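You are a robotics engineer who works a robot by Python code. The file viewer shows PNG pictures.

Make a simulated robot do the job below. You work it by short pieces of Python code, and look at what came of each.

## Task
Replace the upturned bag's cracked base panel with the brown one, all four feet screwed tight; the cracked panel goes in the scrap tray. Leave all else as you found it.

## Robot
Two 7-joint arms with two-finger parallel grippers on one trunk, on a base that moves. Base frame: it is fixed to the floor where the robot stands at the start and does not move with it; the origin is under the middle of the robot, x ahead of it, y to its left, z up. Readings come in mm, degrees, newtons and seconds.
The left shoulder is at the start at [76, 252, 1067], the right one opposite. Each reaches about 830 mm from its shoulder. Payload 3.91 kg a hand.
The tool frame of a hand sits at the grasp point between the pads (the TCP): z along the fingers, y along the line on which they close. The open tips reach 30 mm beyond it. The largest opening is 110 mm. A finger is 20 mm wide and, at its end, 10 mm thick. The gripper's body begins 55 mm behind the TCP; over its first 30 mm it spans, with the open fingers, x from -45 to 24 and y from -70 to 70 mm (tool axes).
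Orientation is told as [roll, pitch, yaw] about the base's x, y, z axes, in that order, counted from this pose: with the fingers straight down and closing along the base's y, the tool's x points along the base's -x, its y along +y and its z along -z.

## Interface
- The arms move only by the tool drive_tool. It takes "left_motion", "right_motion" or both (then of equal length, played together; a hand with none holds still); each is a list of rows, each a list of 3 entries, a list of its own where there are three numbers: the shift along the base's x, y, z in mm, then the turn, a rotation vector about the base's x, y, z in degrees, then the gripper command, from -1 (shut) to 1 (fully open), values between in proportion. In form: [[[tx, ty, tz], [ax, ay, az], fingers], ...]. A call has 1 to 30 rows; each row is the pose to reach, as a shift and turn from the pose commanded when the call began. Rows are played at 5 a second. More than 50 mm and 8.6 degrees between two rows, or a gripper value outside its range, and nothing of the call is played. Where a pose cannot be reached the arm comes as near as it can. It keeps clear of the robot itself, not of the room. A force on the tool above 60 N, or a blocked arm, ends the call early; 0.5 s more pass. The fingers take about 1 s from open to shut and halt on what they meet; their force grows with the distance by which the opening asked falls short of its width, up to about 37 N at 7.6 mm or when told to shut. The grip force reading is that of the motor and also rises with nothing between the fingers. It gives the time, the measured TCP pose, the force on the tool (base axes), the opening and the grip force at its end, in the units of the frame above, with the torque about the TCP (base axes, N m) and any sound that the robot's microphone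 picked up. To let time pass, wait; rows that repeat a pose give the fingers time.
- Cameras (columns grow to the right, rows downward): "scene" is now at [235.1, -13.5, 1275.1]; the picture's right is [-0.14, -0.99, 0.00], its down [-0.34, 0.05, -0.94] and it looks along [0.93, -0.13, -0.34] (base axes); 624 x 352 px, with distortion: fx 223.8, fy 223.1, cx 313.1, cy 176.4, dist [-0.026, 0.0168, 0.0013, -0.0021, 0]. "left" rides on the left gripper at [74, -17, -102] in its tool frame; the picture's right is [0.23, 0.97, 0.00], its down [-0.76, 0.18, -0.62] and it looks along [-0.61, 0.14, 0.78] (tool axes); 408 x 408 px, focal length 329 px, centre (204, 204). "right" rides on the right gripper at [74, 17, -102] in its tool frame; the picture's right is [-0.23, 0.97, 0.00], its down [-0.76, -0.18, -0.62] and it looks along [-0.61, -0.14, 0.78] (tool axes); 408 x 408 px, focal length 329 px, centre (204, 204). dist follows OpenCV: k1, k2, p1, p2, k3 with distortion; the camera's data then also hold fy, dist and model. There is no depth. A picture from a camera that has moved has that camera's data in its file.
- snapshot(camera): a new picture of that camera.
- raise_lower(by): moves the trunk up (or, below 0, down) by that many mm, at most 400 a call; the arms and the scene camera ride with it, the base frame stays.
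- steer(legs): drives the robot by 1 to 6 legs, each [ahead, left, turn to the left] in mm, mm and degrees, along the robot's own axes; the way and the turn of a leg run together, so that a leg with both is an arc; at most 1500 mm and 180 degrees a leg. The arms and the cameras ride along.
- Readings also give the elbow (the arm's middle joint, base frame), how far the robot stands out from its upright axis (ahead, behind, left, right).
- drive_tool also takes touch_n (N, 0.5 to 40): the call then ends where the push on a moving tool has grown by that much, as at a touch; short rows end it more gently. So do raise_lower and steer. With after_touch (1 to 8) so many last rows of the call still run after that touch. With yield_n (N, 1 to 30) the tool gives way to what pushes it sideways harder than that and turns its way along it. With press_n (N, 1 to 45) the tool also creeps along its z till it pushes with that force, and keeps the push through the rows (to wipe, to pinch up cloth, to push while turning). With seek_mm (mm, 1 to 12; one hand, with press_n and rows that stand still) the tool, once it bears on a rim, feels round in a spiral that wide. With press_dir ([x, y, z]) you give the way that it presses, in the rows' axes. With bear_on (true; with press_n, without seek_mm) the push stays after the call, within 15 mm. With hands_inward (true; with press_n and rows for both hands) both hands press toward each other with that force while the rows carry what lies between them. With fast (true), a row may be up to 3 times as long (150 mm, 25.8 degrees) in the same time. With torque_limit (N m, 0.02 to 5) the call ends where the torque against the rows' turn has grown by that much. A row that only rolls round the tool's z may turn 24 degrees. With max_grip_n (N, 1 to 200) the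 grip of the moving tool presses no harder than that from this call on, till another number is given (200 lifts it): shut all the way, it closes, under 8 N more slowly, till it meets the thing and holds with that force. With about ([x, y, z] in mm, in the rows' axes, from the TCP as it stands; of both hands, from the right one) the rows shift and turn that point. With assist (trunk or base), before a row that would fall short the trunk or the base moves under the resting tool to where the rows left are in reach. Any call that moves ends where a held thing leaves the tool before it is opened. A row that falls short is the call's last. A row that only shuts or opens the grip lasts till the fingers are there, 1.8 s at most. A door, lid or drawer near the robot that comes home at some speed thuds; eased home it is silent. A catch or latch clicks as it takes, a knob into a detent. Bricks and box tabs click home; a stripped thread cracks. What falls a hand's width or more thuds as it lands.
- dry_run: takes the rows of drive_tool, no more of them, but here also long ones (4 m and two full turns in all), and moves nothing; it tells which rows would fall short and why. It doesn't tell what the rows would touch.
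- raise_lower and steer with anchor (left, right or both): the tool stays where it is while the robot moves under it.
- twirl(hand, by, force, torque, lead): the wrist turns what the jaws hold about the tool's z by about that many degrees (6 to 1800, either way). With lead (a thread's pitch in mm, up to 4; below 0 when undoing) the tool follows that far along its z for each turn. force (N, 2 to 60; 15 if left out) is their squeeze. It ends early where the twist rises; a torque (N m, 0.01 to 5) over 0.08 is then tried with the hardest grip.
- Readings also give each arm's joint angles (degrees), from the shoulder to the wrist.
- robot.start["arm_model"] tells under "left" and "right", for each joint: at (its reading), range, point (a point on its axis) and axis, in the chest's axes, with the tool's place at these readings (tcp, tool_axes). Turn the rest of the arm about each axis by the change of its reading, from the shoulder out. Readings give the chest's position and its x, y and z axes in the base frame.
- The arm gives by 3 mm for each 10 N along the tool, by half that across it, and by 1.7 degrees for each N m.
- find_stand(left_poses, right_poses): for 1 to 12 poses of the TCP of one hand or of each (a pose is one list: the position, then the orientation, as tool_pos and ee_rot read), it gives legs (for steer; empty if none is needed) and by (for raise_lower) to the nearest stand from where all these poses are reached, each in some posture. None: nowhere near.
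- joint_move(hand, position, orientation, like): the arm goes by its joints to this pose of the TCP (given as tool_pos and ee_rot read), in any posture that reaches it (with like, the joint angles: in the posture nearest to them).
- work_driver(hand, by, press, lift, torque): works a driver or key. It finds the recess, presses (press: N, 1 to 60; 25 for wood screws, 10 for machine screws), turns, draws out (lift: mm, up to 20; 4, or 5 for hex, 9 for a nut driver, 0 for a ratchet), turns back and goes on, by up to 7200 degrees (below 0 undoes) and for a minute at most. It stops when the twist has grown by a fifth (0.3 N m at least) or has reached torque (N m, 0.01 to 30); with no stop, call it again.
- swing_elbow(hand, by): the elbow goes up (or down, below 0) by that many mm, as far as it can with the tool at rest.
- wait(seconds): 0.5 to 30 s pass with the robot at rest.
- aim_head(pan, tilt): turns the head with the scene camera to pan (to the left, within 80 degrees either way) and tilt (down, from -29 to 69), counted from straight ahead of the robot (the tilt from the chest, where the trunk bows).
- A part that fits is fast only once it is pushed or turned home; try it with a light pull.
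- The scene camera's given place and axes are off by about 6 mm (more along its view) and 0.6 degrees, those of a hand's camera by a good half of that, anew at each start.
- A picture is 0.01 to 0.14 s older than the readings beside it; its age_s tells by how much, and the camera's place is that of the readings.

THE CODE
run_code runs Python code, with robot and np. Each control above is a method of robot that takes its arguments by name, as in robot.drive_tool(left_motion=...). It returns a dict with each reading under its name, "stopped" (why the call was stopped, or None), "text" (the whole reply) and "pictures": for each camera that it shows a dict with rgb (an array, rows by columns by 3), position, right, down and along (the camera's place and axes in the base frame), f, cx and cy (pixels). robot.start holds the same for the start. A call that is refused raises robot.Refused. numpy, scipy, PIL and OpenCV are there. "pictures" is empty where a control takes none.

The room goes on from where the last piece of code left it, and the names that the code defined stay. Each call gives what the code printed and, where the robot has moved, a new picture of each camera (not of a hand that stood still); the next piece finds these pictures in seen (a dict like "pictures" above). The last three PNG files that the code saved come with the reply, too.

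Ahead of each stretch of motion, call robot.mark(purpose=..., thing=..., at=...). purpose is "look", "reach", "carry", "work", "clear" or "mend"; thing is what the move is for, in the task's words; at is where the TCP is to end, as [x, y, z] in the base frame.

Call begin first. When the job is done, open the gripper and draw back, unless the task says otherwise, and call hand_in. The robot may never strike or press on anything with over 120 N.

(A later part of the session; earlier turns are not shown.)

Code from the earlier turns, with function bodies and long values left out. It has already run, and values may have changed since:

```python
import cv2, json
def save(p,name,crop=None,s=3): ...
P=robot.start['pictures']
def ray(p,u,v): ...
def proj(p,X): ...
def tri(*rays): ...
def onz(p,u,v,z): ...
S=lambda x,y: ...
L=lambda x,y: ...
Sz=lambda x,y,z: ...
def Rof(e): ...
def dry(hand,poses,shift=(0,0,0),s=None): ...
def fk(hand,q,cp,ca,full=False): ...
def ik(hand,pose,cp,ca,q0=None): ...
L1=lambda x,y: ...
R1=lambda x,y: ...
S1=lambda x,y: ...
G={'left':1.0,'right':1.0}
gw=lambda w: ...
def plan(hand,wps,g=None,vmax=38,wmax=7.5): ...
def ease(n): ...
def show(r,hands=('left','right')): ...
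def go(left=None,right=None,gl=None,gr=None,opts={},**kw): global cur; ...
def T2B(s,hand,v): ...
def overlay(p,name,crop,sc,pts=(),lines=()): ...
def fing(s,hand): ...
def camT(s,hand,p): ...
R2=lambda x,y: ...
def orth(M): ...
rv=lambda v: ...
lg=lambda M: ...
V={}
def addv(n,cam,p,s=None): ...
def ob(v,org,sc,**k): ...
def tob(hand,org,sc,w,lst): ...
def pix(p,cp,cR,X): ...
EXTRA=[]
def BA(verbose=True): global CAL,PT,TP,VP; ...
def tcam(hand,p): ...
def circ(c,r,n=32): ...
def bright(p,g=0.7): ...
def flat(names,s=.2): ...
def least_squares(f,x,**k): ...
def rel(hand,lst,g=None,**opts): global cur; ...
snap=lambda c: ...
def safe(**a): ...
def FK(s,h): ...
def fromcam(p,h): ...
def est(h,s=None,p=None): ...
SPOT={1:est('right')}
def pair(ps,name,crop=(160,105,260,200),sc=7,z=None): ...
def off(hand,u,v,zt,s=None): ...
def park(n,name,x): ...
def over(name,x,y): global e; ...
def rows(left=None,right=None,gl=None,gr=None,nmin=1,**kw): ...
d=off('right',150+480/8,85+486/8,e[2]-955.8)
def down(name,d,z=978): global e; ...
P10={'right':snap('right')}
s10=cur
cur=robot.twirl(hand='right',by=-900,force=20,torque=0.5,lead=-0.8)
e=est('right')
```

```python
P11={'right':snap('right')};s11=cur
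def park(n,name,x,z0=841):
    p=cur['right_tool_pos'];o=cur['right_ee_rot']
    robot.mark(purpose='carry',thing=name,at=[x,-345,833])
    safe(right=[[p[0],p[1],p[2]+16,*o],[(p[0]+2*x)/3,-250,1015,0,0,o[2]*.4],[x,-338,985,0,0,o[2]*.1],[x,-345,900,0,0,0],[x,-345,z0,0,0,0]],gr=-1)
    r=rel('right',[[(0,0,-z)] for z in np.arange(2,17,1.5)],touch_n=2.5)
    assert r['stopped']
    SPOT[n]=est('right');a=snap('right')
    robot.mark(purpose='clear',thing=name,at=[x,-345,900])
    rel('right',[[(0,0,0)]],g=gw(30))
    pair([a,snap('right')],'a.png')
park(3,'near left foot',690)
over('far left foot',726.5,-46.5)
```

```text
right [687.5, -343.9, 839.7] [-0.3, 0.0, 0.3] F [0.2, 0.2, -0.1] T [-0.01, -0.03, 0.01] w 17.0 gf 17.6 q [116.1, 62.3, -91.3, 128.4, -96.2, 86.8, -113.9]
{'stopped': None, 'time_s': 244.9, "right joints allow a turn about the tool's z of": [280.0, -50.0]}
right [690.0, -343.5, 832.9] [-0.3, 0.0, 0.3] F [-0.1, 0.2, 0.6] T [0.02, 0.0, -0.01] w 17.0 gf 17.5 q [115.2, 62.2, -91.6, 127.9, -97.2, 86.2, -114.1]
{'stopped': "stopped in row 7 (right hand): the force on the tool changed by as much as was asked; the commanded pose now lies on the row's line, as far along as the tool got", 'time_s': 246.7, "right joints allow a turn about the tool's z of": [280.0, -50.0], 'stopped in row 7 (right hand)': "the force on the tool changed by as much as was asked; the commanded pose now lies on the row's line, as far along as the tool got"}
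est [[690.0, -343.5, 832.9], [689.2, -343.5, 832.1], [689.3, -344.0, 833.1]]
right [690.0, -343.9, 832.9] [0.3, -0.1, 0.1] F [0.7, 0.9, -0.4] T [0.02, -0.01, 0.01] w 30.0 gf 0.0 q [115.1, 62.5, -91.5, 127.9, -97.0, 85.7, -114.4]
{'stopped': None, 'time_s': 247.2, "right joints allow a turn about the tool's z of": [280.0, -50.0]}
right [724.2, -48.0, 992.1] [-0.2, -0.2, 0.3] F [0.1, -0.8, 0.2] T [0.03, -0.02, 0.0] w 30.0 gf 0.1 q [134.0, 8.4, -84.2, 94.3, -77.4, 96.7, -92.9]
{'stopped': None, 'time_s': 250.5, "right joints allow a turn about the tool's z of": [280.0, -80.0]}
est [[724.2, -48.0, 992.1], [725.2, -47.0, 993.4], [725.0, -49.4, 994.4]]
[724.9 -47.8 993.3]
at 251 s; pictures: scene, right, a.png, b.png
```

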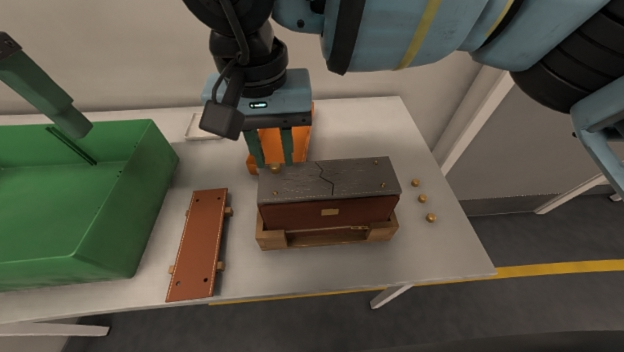

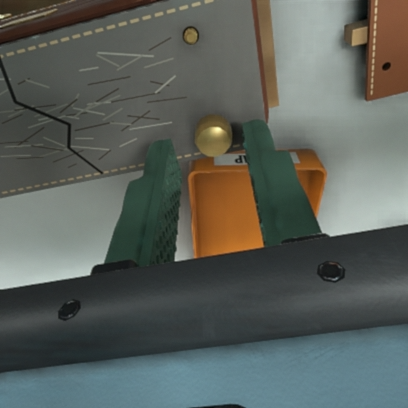

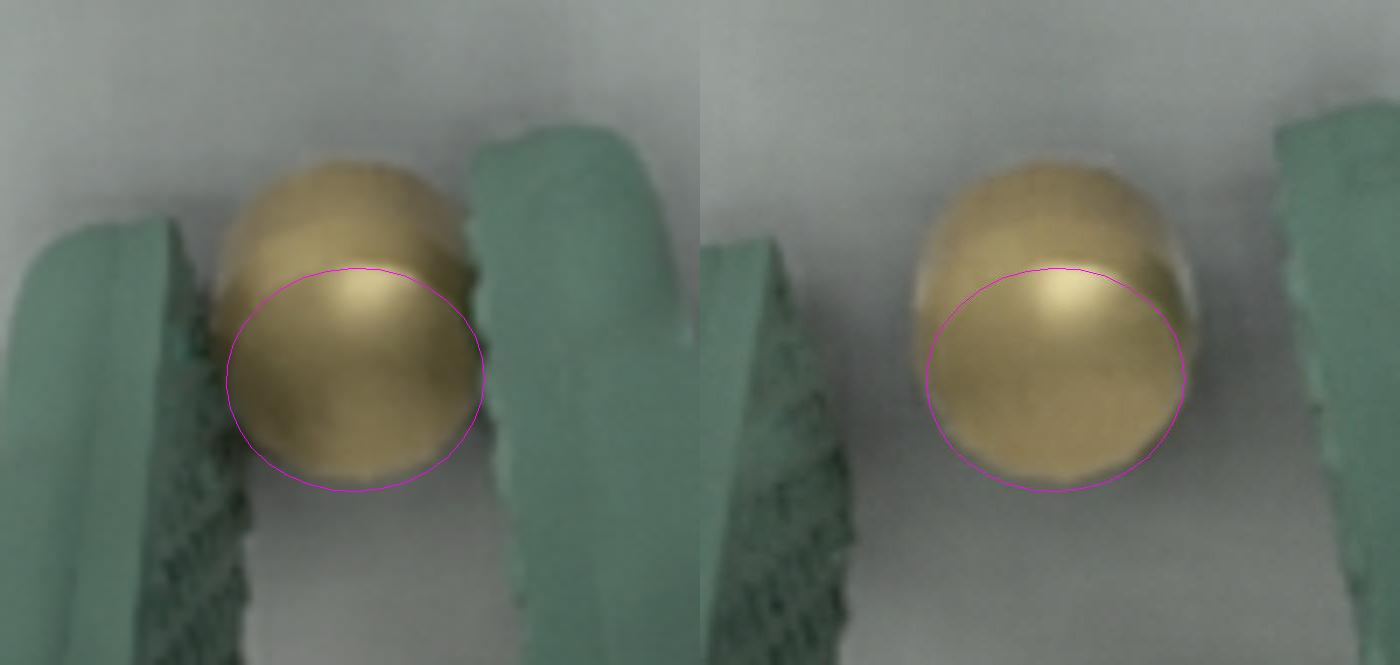

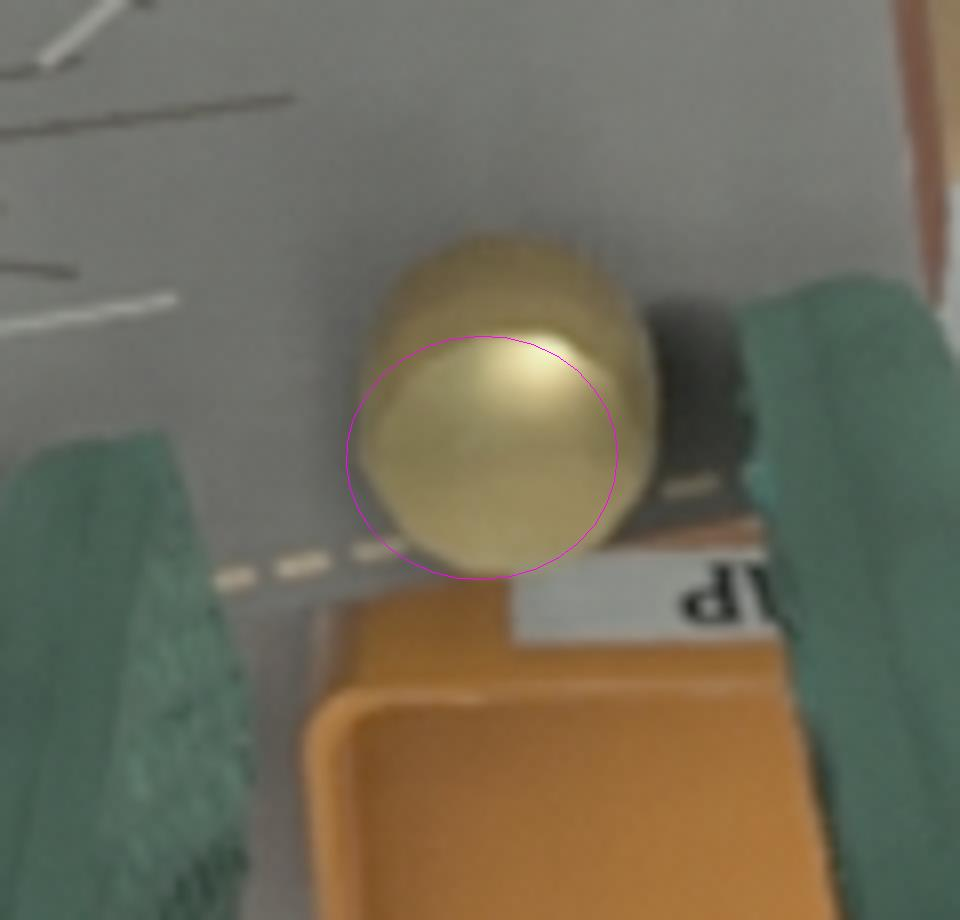

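```python
P12={'right':snap('right')};s12=cur
d=off('right',150+510/8,85+454/8,e[2]-955.8);print(d)
down('far left foot',d*.75,977.5)
assert np.linalg.norm(cur['right_wrist_force'])<3
robot.mark(purpose='work',thing='far left foot',at=[725.5,-46.3,984])
for i in range(2):
    cur=robot.twirl(hand='right',by=-1800 if i==0 else -720,force=20,torque=0.5,lead=-0.8);show(cur,['right'])
    if cur['stopped']: break
e=est('right');pair([snap('right')],'b.png')
```

```text
[  0.    1.6 -37.5]
right [726.0, -47.3, 978.3] [-0.2, -0.2, 0.3] F [-0.1, 0.7, -0.9] T [0.01, 0.02, 0.0] w 30.0 gf 0.1 q [132.6, 8.3, -85.2, 95.0, -78.9, 95.5, -92.5]
{'stopped': None, 'time_s': 251.5, "right joints allow a turn about the tool's z of": [280.0, -80.0]}
est [[726.0, -47.3, 978.3], [725.1, -45.0, 977.8], [724.1, -46.9, 978.3]]
right [725.3, -45.1, 982.2] [-1.0, 0.5, 60.6] F [-0.4, 0.3, 0.3] T [0.02, 0.0, 0.01] w 28.5 gf 0.0 q [130.1, 7.3, -80.8, 94.6, -81.7, 100.3, -151.9]
{'stopped': None, 'time_s': 311.9, 'fingers rolled': -1320.0, 'strokes': 8}
right [723.7, -46.3, 987.0] [-1.0, 0.3, 60.7] F [0.5, -1.1, -0.4] T [-0.04, -0.01, -0.01] w 16.8 gf 17.2 q [132.2, 7.6, -82.0, 94.5, -79.9, 99.1, -152.3]
{'stopped': 'it has come off its thread and is still held', 'time_s': 323.0, 'fingers rolled': -180.0, 'strokes': 2}
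est [[723.7, -46.3, 987.0], [724.1, -45.1, 987.9], [723.3, -46.3, 988.4]]
at 323 s; pictures: scene, right, a.png, b.png
```

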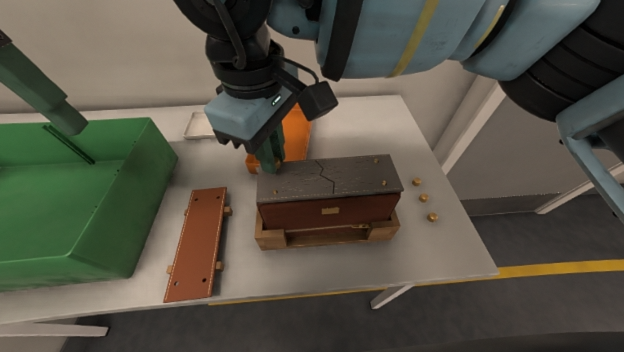

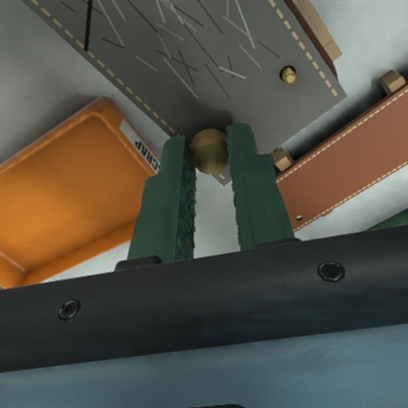

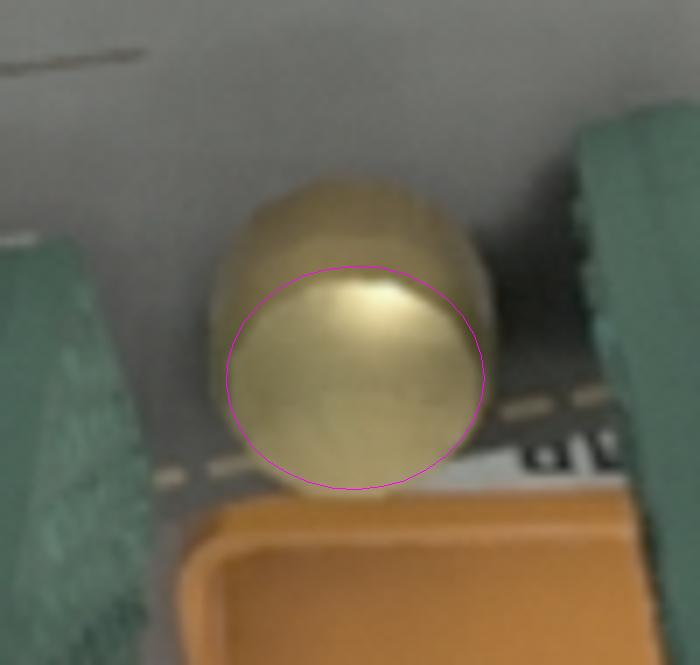

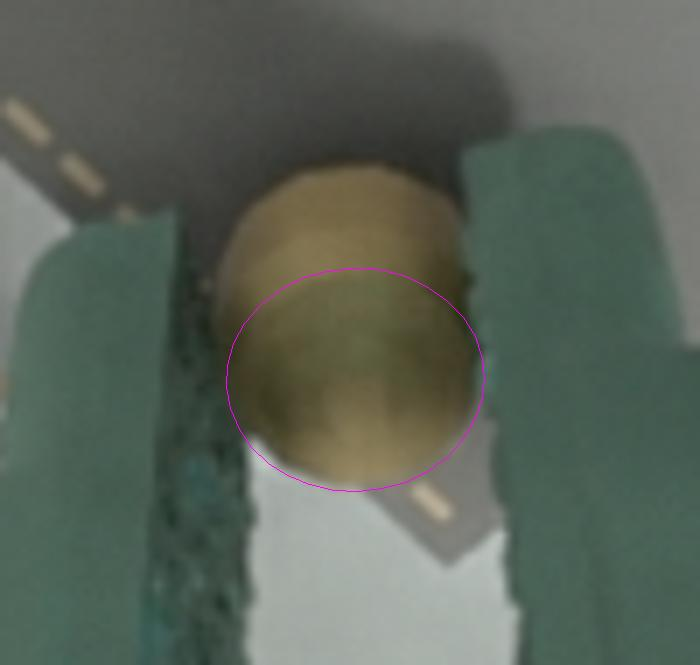

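```python
P13={'right':snap('right'),'scene':snap('scene')};s13=cur;G['right']=-1
def view(hand,pose,Xs):
    R=Rof(pose[3:]);c=np.array(pose[:3])+R@CAL[hand][0]
    return [pix(P[hand],c,R@CAL[hand][1],np.array(X,float)).round().tolist() for X in Xs],c,np.linalg.norm(c-Xs[0])
studs=[(682,-206,946),(726,-206,946)]
for pose in [[695,-335,1030,0,0,40],[700,-330,1000,10,0,35],[700,-320,1000,12,-8,35],[700,-325,1005,8,-8,38],[705,-330,1020,0,-6,42]]:
    print(pose,view('right',pose,studs),ik('right',np.array(pose,float),np.array(cur['chest position']),cur['chest axes'])[:2])
    print(robot.dry_run(**rows(right=[[724,-46,1005,0,0,60],pose,np.array(pose)+[0,0,.01,0,0,0]],left=[[700,100,1070,0,0,45],[704,-135,1020,0,0,90],[704,-135,972,0,0,90]]))['text'])
```

```text
[695, -335, 1030, 0, 0, 40] ([[389.0, 172.0], [344.0, 216.0]], array([ 630.2, -371.2, 1132. ]), np.float64(254.13252099295246)) (array([ 145.1,   57.3,  -88. ,  120.1,  -68.2,  101.9, -154.5]), np.float64(0.0))
every row is in reach
[700, -330, 1000, 10, 0, 35] ([[389.0, 162.0], [347.0, 217.0]], array([ 642.5, -375.1, 1102.9]), np.float64(234.0244572870932)) (array([ 137. ,   59.5,  -85.4,  117.7,  -65.9,   97.3, -153.2]), np.float64(0.0))
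every row is in reach
[700, -320, 1000, 12, -8, 35] ([[365.0, 140.0], [323.0, 193.0]], array([ 633.5, -375.8, 1091.5]), np.float64(228.86319549048568)) (array([ 129.8,   62.3,  -76.5,  121.4,  -68.8,   92.8, -153.2]), np.float64(0.0))
every row is in reach
[700, -325, 1005, 8, -8, 38] ([[374.0, 149.0], [328.0, 198.0]], array([ 632. , -378.6, 1096.8]), np.float64(234.58979390179266)) (array([ 132.7,   62. ,  -78.3,  122.1,  -70.2,   94.3, -155. ]), np.float64(0.0))
every row is in reach
[705, -330, 1020, 0, -6, 42] ([[394.0, 155.0], [343.0, 200.0]], array([ 633.8, -375.3, 1113.8]), np.float64(243.22002595434404)) (array([ 140. ,   59.4,  -83.5,  122. ,  -72.7,   97.9, -156.7]), np.float64(0.0))
every row is in reach
at 323 s; pictures: scene
```

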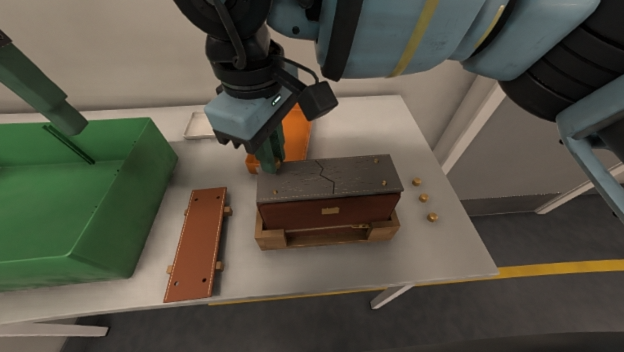

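```python
RW=[700,-325,1000,14,-8,36]
robot.mark(purpose='reach',thing='cracked panel',at=[704,-122,1010])
s14=safe(right=[[724,-46,1004,0,0,60],[712,-170,1020,4,-3,50],RW],left=[[700,90,1075,0,0,45],[704,-122,1010,0,0,90]],gl=gw(95),gr=-1)
P14={c:snap(c) for c in('left','right','scene')};e=est('left')
save(bright(P14['left']),'a.png',(0,0,408,300),3)
save(bright(P14['right']),'b.png',(268,80,408,240),6)
```

```text
left [704.0, -124.4, 1011.4] [-0.2, -0.4, 90.1] F [-0.3, 0.0, 0.5] T [0.0, 0.0, 0.02] w 95.1 gf 0.0 q [150.3, 6.1, -97.7, 94.9, -62.4, 84.2, -4.8]
right [701.8, -324.6, 1001.5] [13.8, -8.0, 36.3] F [-0.3, -0.4, -1.0] T [0.04, -0.01, 0.03] w 16.8 gf 17.6 q [122.9, 62.0, -68.8, 120.0, -68.7, 95.7, -155.2]
{'stopped': None, 'time_s': 326.2, "left joints allow a turn about the tool's z of": [170.0, -130.0], "right joints allow a turn about the tool's z of": [330.0, -20.0]}
est [[704.0, -124.4, 1011.4], [704.6, -123.5, 1011.3], [704.8, -123.0, 1011.3]]
at 326 s; pictures: scene, right, left, a.png, b.png
```

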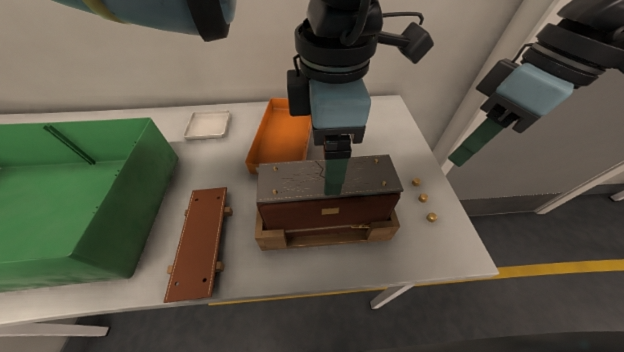

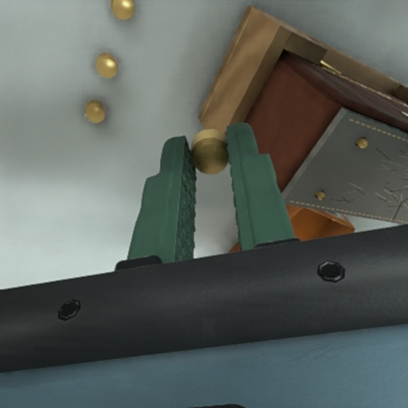

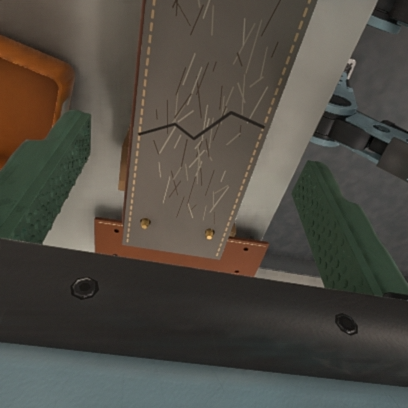

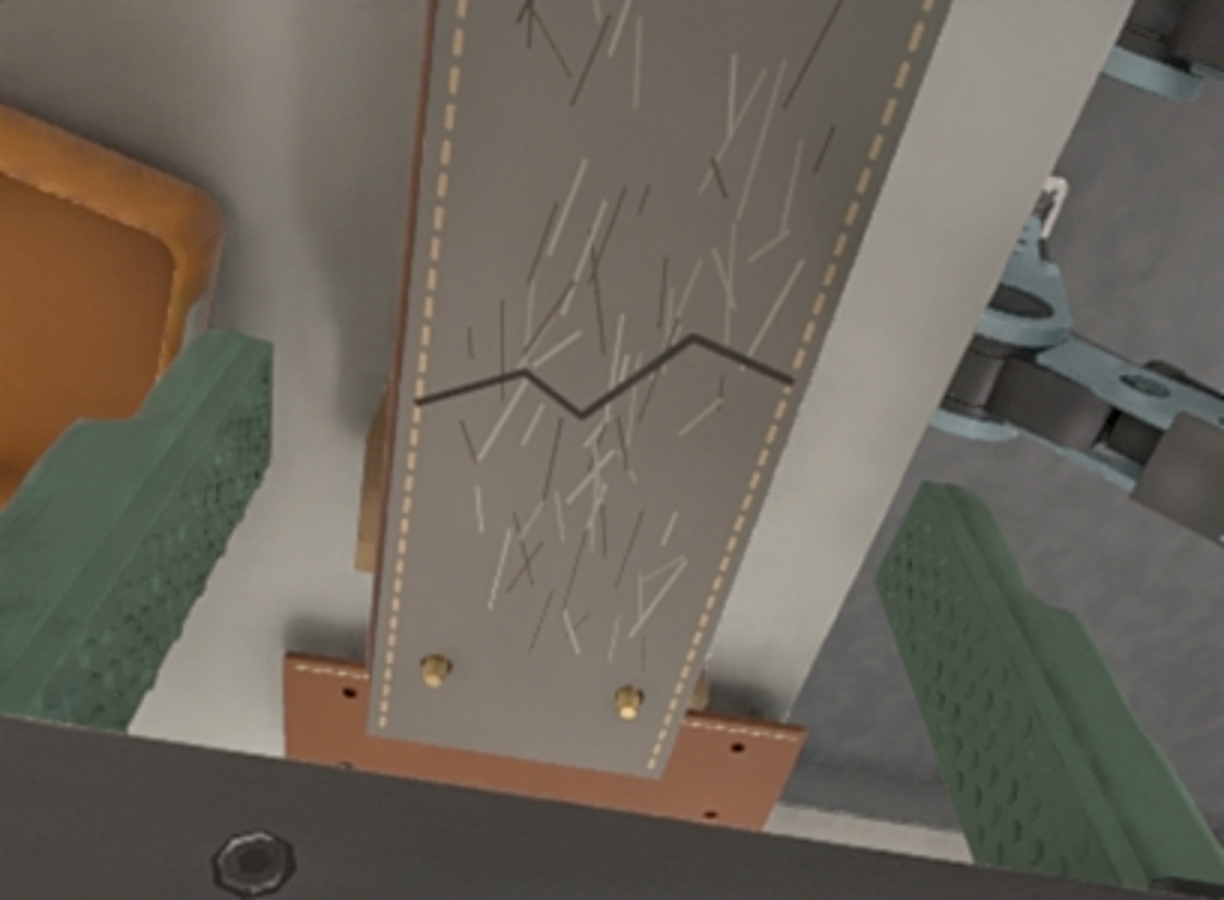

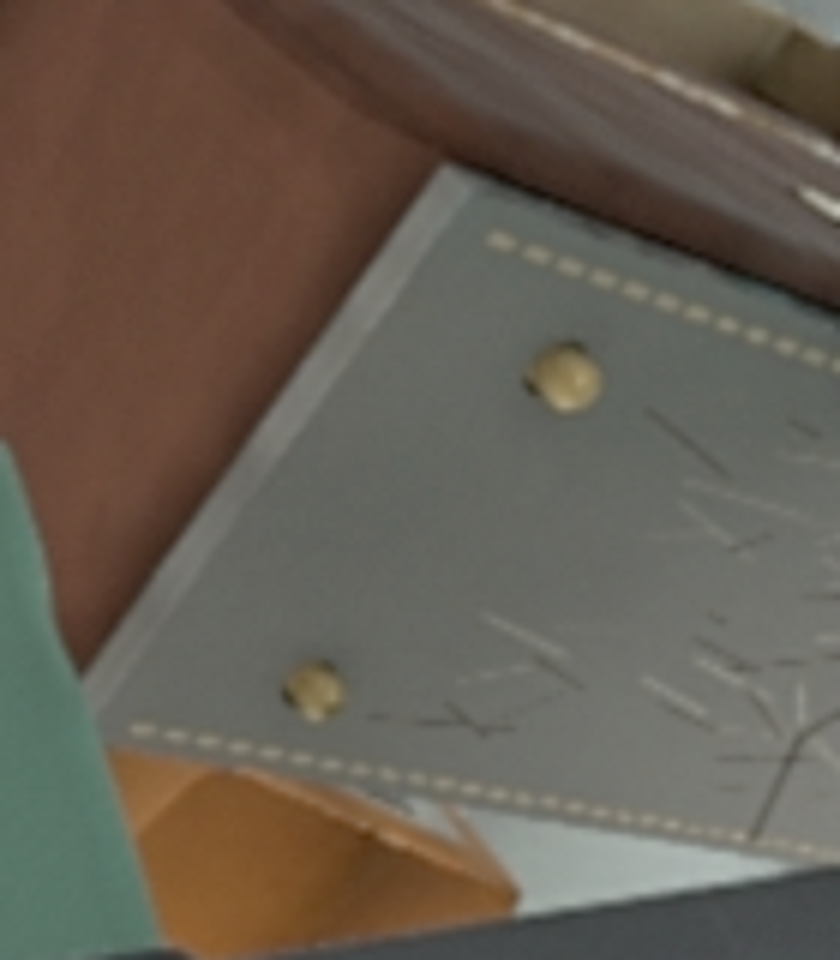

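```python
addv('L14','left',P14['left'],s14);addv('R14','right',P14['right'],s14);addv('R10','right',P10['right'],s10)
def blob(p,u,v,r=5,dark=True):
    g=cv2.resize(p['rgb'][:,:,0].astype(np.float32),None,fx=4,fy=4,interpolation=cv2.INTER_CUBIC)
    for _ in range(3):
        x0,y0=int(round(u*4)),int(round(v*4));w=g[y0-4*r:y0+4*r,x0-4*r:x0+4*r]
        yy,xx=np.mgrid[-4*r:4*r,-4*r:4*r]+.5;rr=np.hypot(xx,yy);bg=np.median(w[(rr>3.3*r)&(rr<4*r)])
        a=(bg-w) if dark else (w-bg);a=np.clip(a-.35*a[rr<4*r].max(),0,.3*a[rr<4*r].max())*(rr<4*r)
        u,v=(x0+(a*xx).sum()/a.sum())/4,(y0+(a*yy).sum()/a.sum())/4
    return u,v
ob('L14',(0,0),3,k0b=(793,382),k1b=(693,338),k2b=(582,415),k3b=(526,373),k4b=(417,402))
ob('L14',(0,0),1,hfr=blob(P14['left'],349/3,692/3,4),hnr=blob(P14['left'],737/3,747/3,4),hnl=blob(P14['left'],710/3,814/3,3))
ob('R10',(0,0),1,hnr=blob(P10['right'],367,140.5),hfr=blob(P10['right'],216.5,221))
ob('R14',(268,80),6,sfr=(315,690),snr=(562,376))
tob('left',(0,0),3,95.1,[((1,-1),(272,342)),((-1,-1),(272,467)),((1,1),(924,480)),((-1,1),(874,578))])
addv('R12','right',P12['right'],s12)
ob('R12',(0,0),1,k1b=(15.5,102),k2b=(69.5,124),k3b=(68.5,147),k4b=(103,173.5),hfr=blob(P12['right'],387,66,7))
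def same(pt,tp):
    D=np.array([pt[f'k{i}b']-pt[f'k{i}'] for i in range(5)]);m=D.mean(0)
    return np.r_[((D-m)/.3).ravel(),m/[1,1,.2]]
EXTRA.append(same)
EXTRA.append(lambda pt,tp:np.array([np.linalg.norm(pt['fnl']-pt['fnr'])-160,np.linalg.norm(pt['ffl']-pt['ffr'])-160,np.linalg.norm(pt['hnl']-pt['hfl'])-160,np.linalg.norm(pt['hnr']-pt['hfr'])-160])/.5)
BA()
t,R=TP['L14'];print(t)
def vcam(n): c,R=VP[n];return dict(V[n]['p'],position=c,right=R[:,0],down=R[:,1],along=R[:,2])
zp=PT['k2b'][2]
for n,uv in dict(cfl=(368,734),cnl=(659,779),en=(951,0),ef=(438,0),sl=(435,667),sn=(629,700)).items():
    X=onz(vcam('L14'),uv[0]/3,uv[1]/3,zp);print(n,X,R.T@(X-t))
for n,uv in dict(sfr=(315,690),snr=(562,376),cfr=(97,742),cnr=(474,183)).items(): print(n,onz(vcam('R14'),268+uv[0]/6,80+uv[1]/6,zp))
```

```text
Traceback (most recent call last):
  File "code16", line 63, in BA
    r=least_squares(f,np.r_[np.zeros(20+6*len(vn)),np.ravel(X0)],loss='soft_l1',f_scale=2,x_scale='jac',max_nfev=15)
  File "code21", line 5, in least_squares
    if 'max_nfev' in k: return so.least_squares(f,x,method='lm',x_scale='jac') if 0 else so.least_squares(f,x,max_nfev=60)
                                                                                         ~~~~~~~~~~~~~~~~^^^^^^^^^^^^^^^^^
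  File "code16", line 58, in f
    for e in EXTRA: res.append(np.atleast_1d(e(pt,tp)))
                                             ~^^^^^^^
  File "code39", line 19, in same
    D=np.array([pt[f'k{i}b']-pt[f'k{i}'] for i in range(5)]);m=D.mean(0)
                ~~^^^^^^^^^^
KeyError: 'k0b'
at 326 s; pictures: none, as the robot has not moved
```

```python
def same(pt,tp):
    D=np.array([pt[f'k{i}b']-pt[f'k{i}'] for i in range(1,5)]);m=D.mean(0)
    return np.r_[((D-m)/.3).ravel(),m/[1,1,.2]]
EXTRA[4]=same
BA()
t,R=TP['L14'];print(t)
def vcam(n): c,R=VP[n];return dict(V[n]['p'],position=c,right=R[:,0],down=R[:,1],along=R[:,2])
zp=PT['k2b'][2]
for n,uv in dict(cfl=(368,734),cnl=(659,779),en=(951,0),ef=(438,0),sl=(435,667),sn=(629,700)).items():
    X=onz(vcam('L14'),uv[0]/3,uv[1]/3,zp);print(n,X,R.T@(X-t))
for n,uv in dict(sfr=(315,690),snr=(562,376),cfr=(97,742),cnr=(474,183)).items(): print(n,onz(vcam('R14'),268+uv[0]/6,80+uv[1]/6,zp))
for n,l,s_ in [('nl',(660,445),(416,520)),('nr',(277,280),(750,542)),('fl',(400,968),(600,90)),('fr',(102,875),(817,95))]:
    print('tray',n,tri(ray(vcam('L1'),60+l[0]/4,l[1]/4),ray(vcam('S1'),140+s_[0]/5,230+s_[1]/5)),onz(vcam('L1'),60+l[0]/4,l[1]/4,840))
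```

```text
cal [ 0.19  1.4   2.08  0.23  0.11  0.14 -1.33 -3.21  0.36  0.02  0.04  0.08
  0.71  3.24  6.51 -0.29 -0.2   0.02 -0.15  0.73] rms 0.562947725875408
cnl [650.32  -2.23 801.  ] [1.06 0.65 1.54] [0.3, 0.2, 0.2, 0.4]
cnr [ 651.22 -249.09  801.  ] [0.96 0.74 1.54] [0.3, 0.4, 0.1]
ffl [726.2  -45.2  955.64] [0.56 0.38 0.85] [0.1, 0.2, 0.1, 0.1]
ffr [ 726.54 -205.27  955.67] [0.7  0.34 0.86] [0.1, 0.6, 0.5, 0.5, 0.3]
fnl [682.36 -45.24 955.66] [0.89 0.43 0.87] [0.1, 0.1, 0.2]
fnr [ 682.36 -205.36  955.66] [0.53 0.32 0.86] [0.2, 0.1, 0.4, 0.3, 0.3]
gfr [ 739.24 -231.09  945.62] [0.62 0.4  0.61] [0.1, 0.1, 0.3, 0.1, 0.1]
hfl [758.16 132.17 824.58] [0.55 0.6  0.85] [0.1, 0.2, 0.2, 0.2]
hfr [759.48  88.17 824.57] [0.44 0.47 0.84] [0.3, 0.0, 0.2, 0.2, 0.1, 0.2, 0.3]
hnl [598.45 126.66 824.59] [0.56 0.69 0.85] [0.3, 0.1, 0.1]
hnr [599.83  82.7  824.58] [0.46 0.57 0.84] [0.3, 0.2, 0.2, 0.2]
k0 [ 671.05 -127.13  945.58] [0.45 0.39 0.61] [0.5, 0.6, 0.4, 0.4]
k1 [ 690.82 -131.51  945.62] [0.48 0.38 0.59] [1.0, 0.4, 0.3]
k1b [ 689.64 -132.92  945.58] [0.35 0.39 0.6 ] [0.2, 0.2]
k2 [ 706.85 -112.65  945.56] [0.54 0.44 0.6 ] [0.2, 0.5]
k2b [ 705.47 -113.84  945.41] [0.35 0.38 0.6 ] [0.1, 0.2]
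k3 [ 718.37 -118.64  945.67] [0.53 0.41 0.59] [0.5, 0.2, 0.3]
k3b [ 716.92 -119.96  945.65] [0.36 0.38 0.6 ] [0.3, 0.4]
k4 [ 737.19 -108.5   945.63] [0.58 0.44 0.6 ] [0.2, 0.5, 0.1]
k4b [ 735.68 -109.63  945.56] [0.38 0.38 0.61] [0.3, 0.2]
st1 [ 671.6  -224.04  945.61] [0.45 0.35 0.61] [0.3, 0.2, 0.2]
tnr [ 572.81 -422.53  801.  ] [0.87 1.07 1.54] [0.1, 0.1, 0.0, 0.1]
[ 704.  -123.9 1011.6]
cfl [737.5 -20.2 945.4] [-103.2  -33.7   67. ]
cnl [666.  -20.7 945.4] [-102.8   37.9   66.8]
en [ 667.7 -190.4  945.4] [66.8 36.6 65.7]
ef [ 739.4 -173.5  945.4] [ 50.2 -35.2  66. ]
sl [724.5 -45.2 945.4] [-78.2 -20.6  66.8]
sn [679.7 -45.3 945.4] [-78.2  24.3  66.7]
sfr [ 727.9 -204.1  945.4]
snr [ 683.4 -204.5  945.4]
cfr [ 741.1 -228.8  945.4]
cnr [ 668.8 -232.3  945.4]
tray nl (array([835.4,  38. , 839.2]), [0.7, 0.7]) [834.8  38.5 840. ]
tray nr (array([814.5, -88.3, 832.2]), [0.8, 0.8]) [811.6 -86.5 840. ]
tray fl (array([1096.1,   -7.7,  832.6]), [0.6, 0.6]) [1088.3   -7.6  840. ]
tray fr (array([1068.5, -136.4,  836. ]), [1.6, 1.6]) [1063.3 -133.9  840. ]
at 326 s; pictures: none, as the robot has not moved
```

```python
robot.mark(purpose='reach',thing='cracked panel',at=[703,-127,972.3])
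tn=(.2,.4,.5)
s15=rel('left',[[(-.8,-2,-10),tn],[(-.8,-3,-24),tn],[(-.8,-3,-34),tn],[(-.8,-3,-39),tn]],g=gw(86))
P15={c:snap(c) for c in('left','right','scene')};e=est('left');print(e)
overlay(bright(tcam('left',P15['left'])),'a.png',(0,0,408,300),3,lines=[[(60,k*35.8,26.8),(-70,k*35.8,26.8)] for k in(1,-1)])
save(bright(P15['right']),'b.png',(268,80,408,240),6)
save(bright(P15['scene']),'c.png',(290,150,370,230),10)
```

```text
left [704.8, -126.0, 972.4] [0.4, -0.4, 90.5] F [-0.1, -0.9, 0.1] T [-0.05, 0.0, 0.02] w 86.0 gf 0.2 q [147.0, 5.6, -100.1, 97.0, -65.5, 80.7, -2.8]
{'stopped': None, 'time_s': 327.3, "left joints allow a turn about the tool's z of": [170.0, -160.0]}
est [[704.8, -126.0, 972.4], [703.1, -125.8, 972.4], [702.1, -125.3, 972.3]]
[ 703.3 -125.7  972.4]
at 327 s; pictures: scene, left, a.png, b.png, c.png
```

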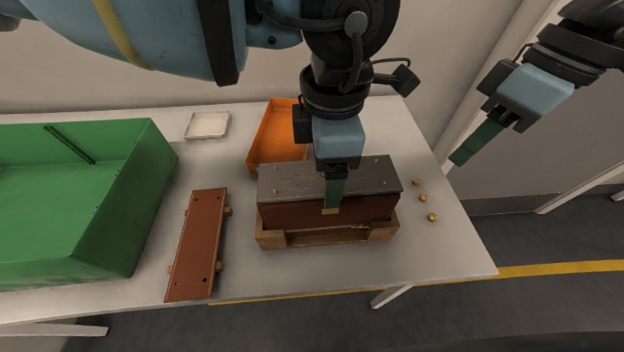

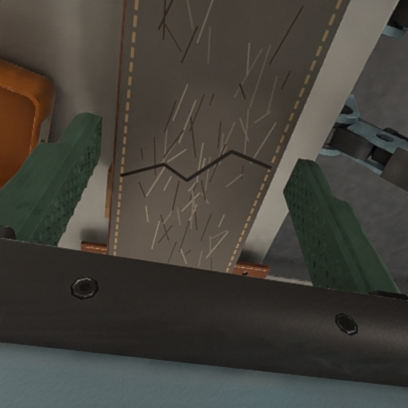

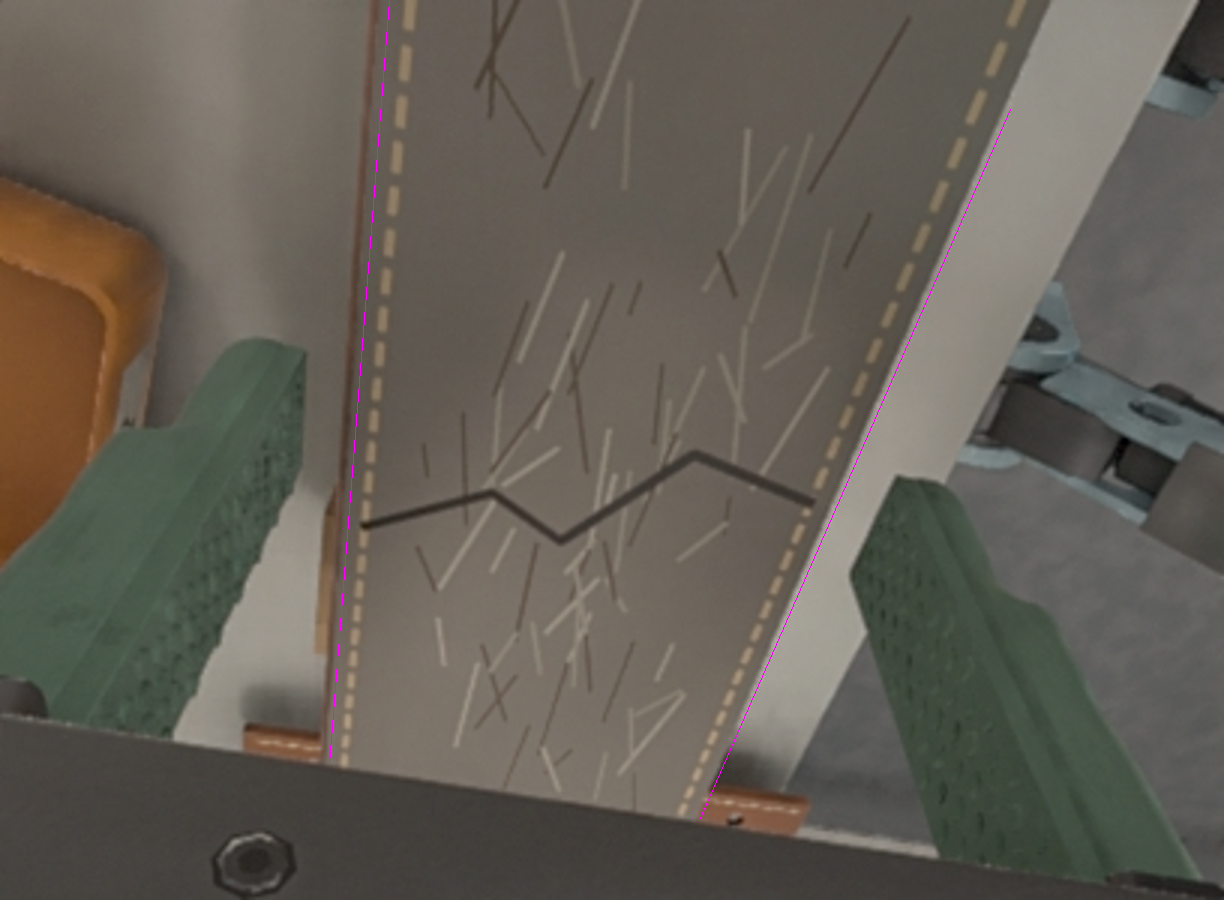

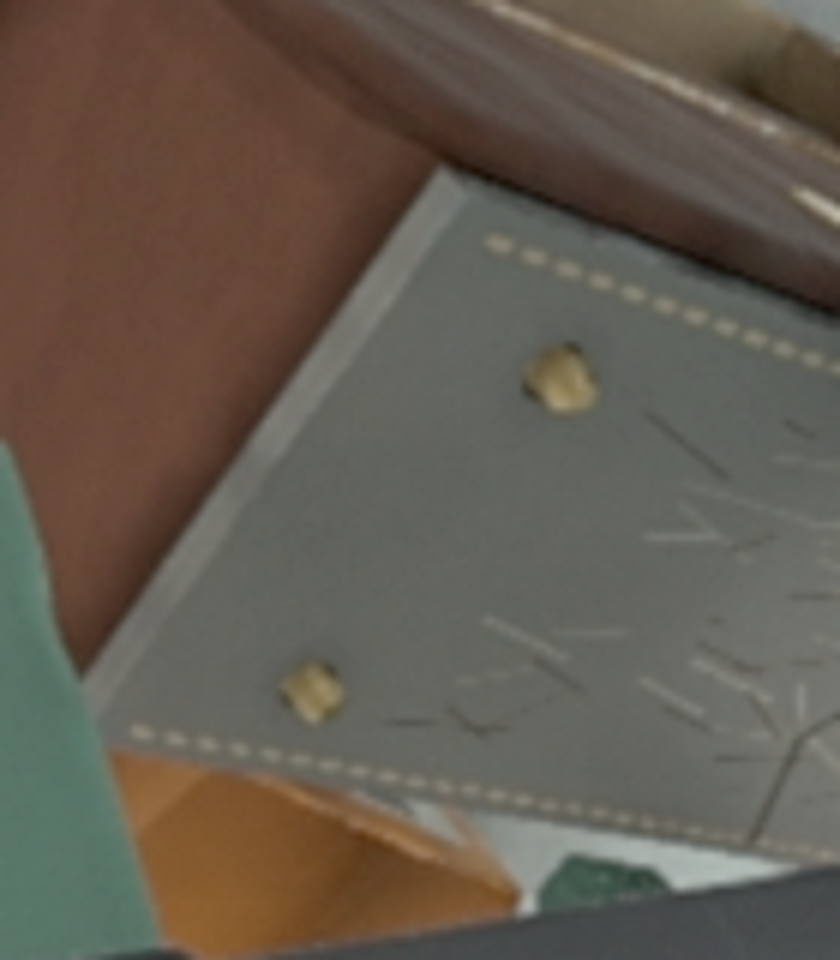

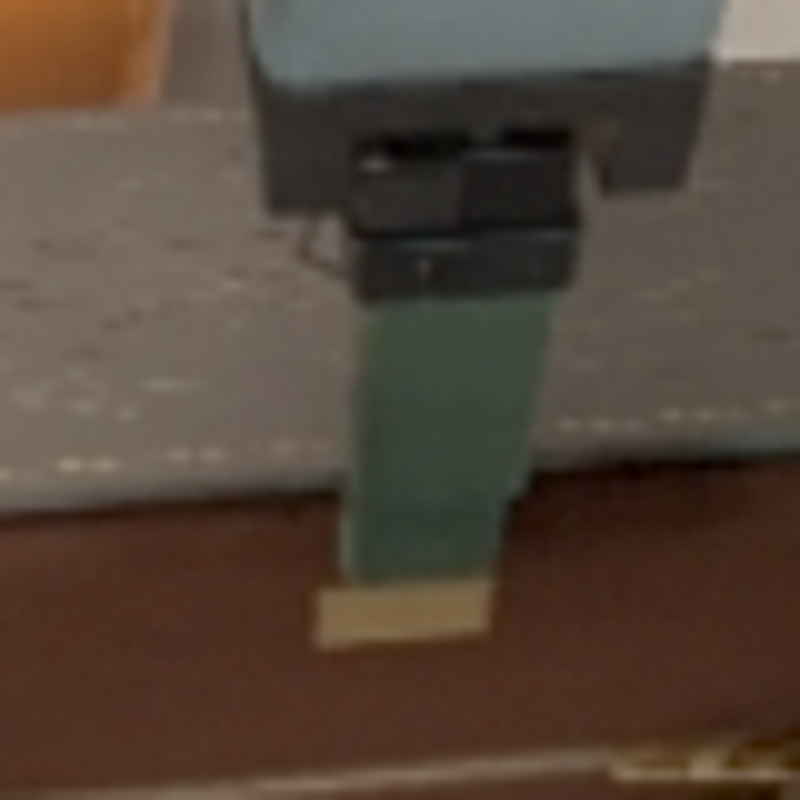

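```python
s16=rel('left',[[(0,0,0)]],g=-1,max_grip_n=20)
P16={c:snap(c) for c in('left','right')}
assert 66<cur['left_grip_width']<73
robot.mark(purpose='carry',thing='cracked panel',at=[703,-126,992])
s17=rel('left',[[(0,0,z)] for z in(2,4,7,10,14,20)],touch_n=6)
P17={c:snap(c) for c in('left','right','scene')}
save(bright(P17['right']),'b.png',(268,80,408,240),6)
save(bright(P17['scene']),'c.png',(240,130,420,240),6)
```

```text
left [703.6, -126.0, 973.3] [0.4, -0.4, 90.5] F [0.1, 0.0, 0.3] T [0.01, 0.01, 0.02] w 71.6 gf 17.6 q [147.0, 5.6, -100.1, 96.8, -65.5, 80.8, -2.9]
{'stopped': None, 'time_s': 328.5, "left joints allow a turn about the tool's z of": [170.0, -160.0]}
left [702.7, -124.9, 992.5] [0.4, -0.4, 90.6] F [0.1, 0.7, 0.2] T [0.01, -0.02, 0.0] w 71.6 gf 17.3 q [148.3, 5.8, -98.5, 95.7, -63.9, 82.8, -3.5]
{'stopped': None, 'time_s': 330.2, "left joints allow a turn about the tool's z of": [170.0, -140.0]}
at 330 s; pictures: scene, left, b.png, c.png
```

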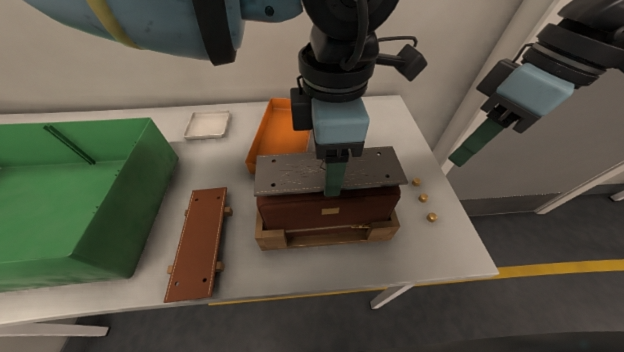

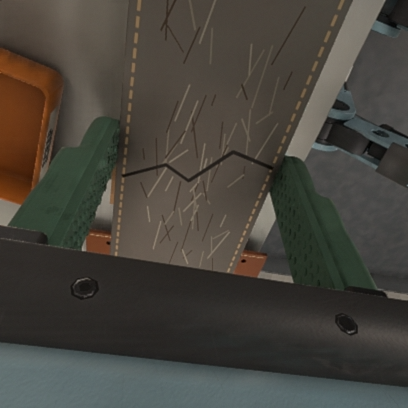

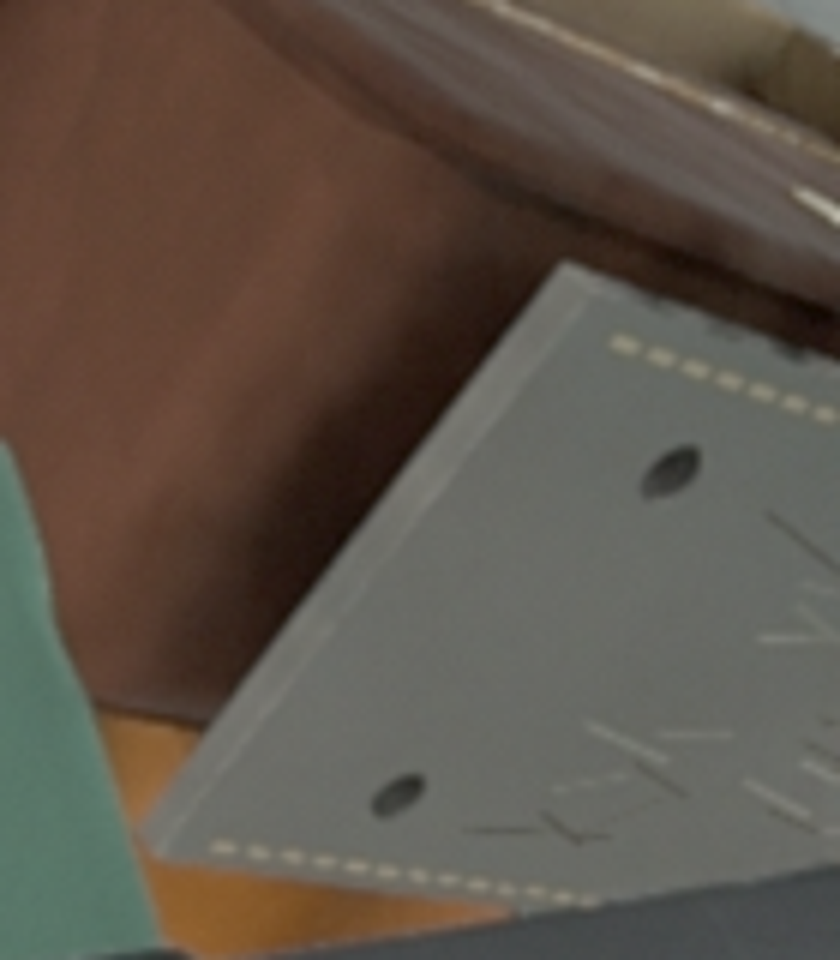

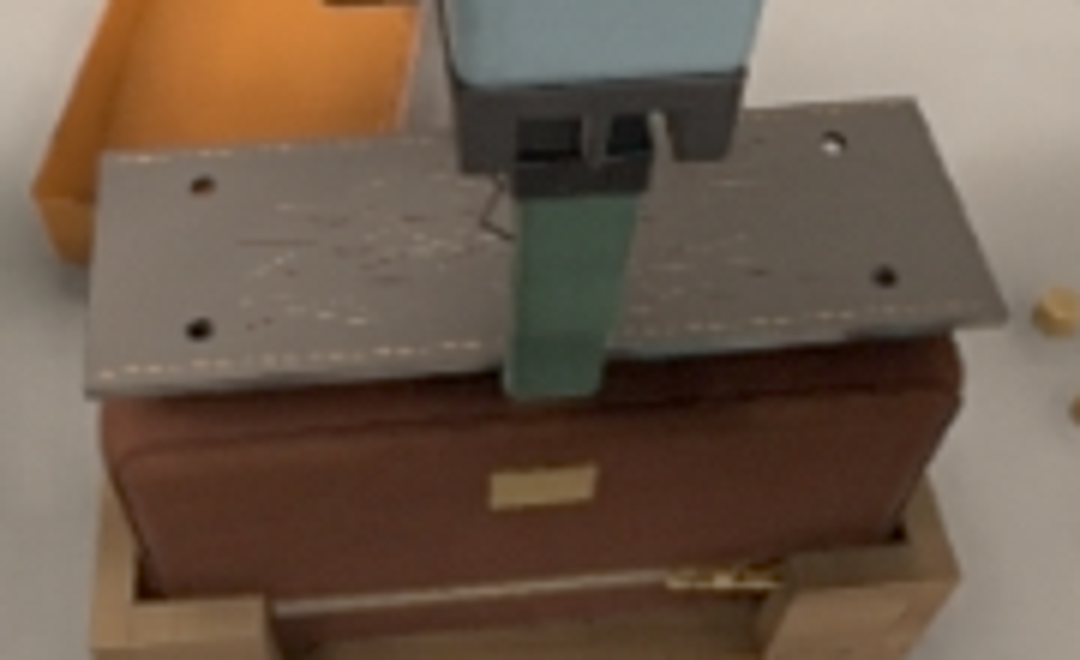

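```python
print(robot.dry_run(**rows(left=[[770,-100,1010,0,0,55],[895,-52,985,0,0,0],[945,-46.5,915,0,0,-10.5],[946,-46.5,832,0,0,-10.5]]))['text'])
robot.mark(purpose='carry',thing='cracked panel',at=[946,-46.5,835])
s18=safe(left=[[770,-100,1010,0,0,55],[895,-52,985,0,0,0],[945,-46.5,915,0,0,-10.5],[946,-46.5,880,0,0,-10.5]],gl=-1)
P18={c:snap(c) for c in('left','right','scene')}
save(bright(P18['right']),'b.png',(268,80,408,240),6)
save(bright(P18['scene']),'c.png',(230,70,420,240),6)
```

```text
every row is in reach
left [946.2, -46.3, 879.5] [-0.1, -0.1, -10.8] F [-0.1, 0.7, -0.3] T [0.02, 0.0, 0.0] w 71.6 gf 17.6 q [124.3, -4.4, -96.3, 33.7, -83.3, 88.1, -153.0]
{'stopped': None, 'time_s': 334.2, "left joints allow a turn about the tool's z of": [20.0, -320.0]}
at 334 s; pictures: scene, left, b.png, c.png
```

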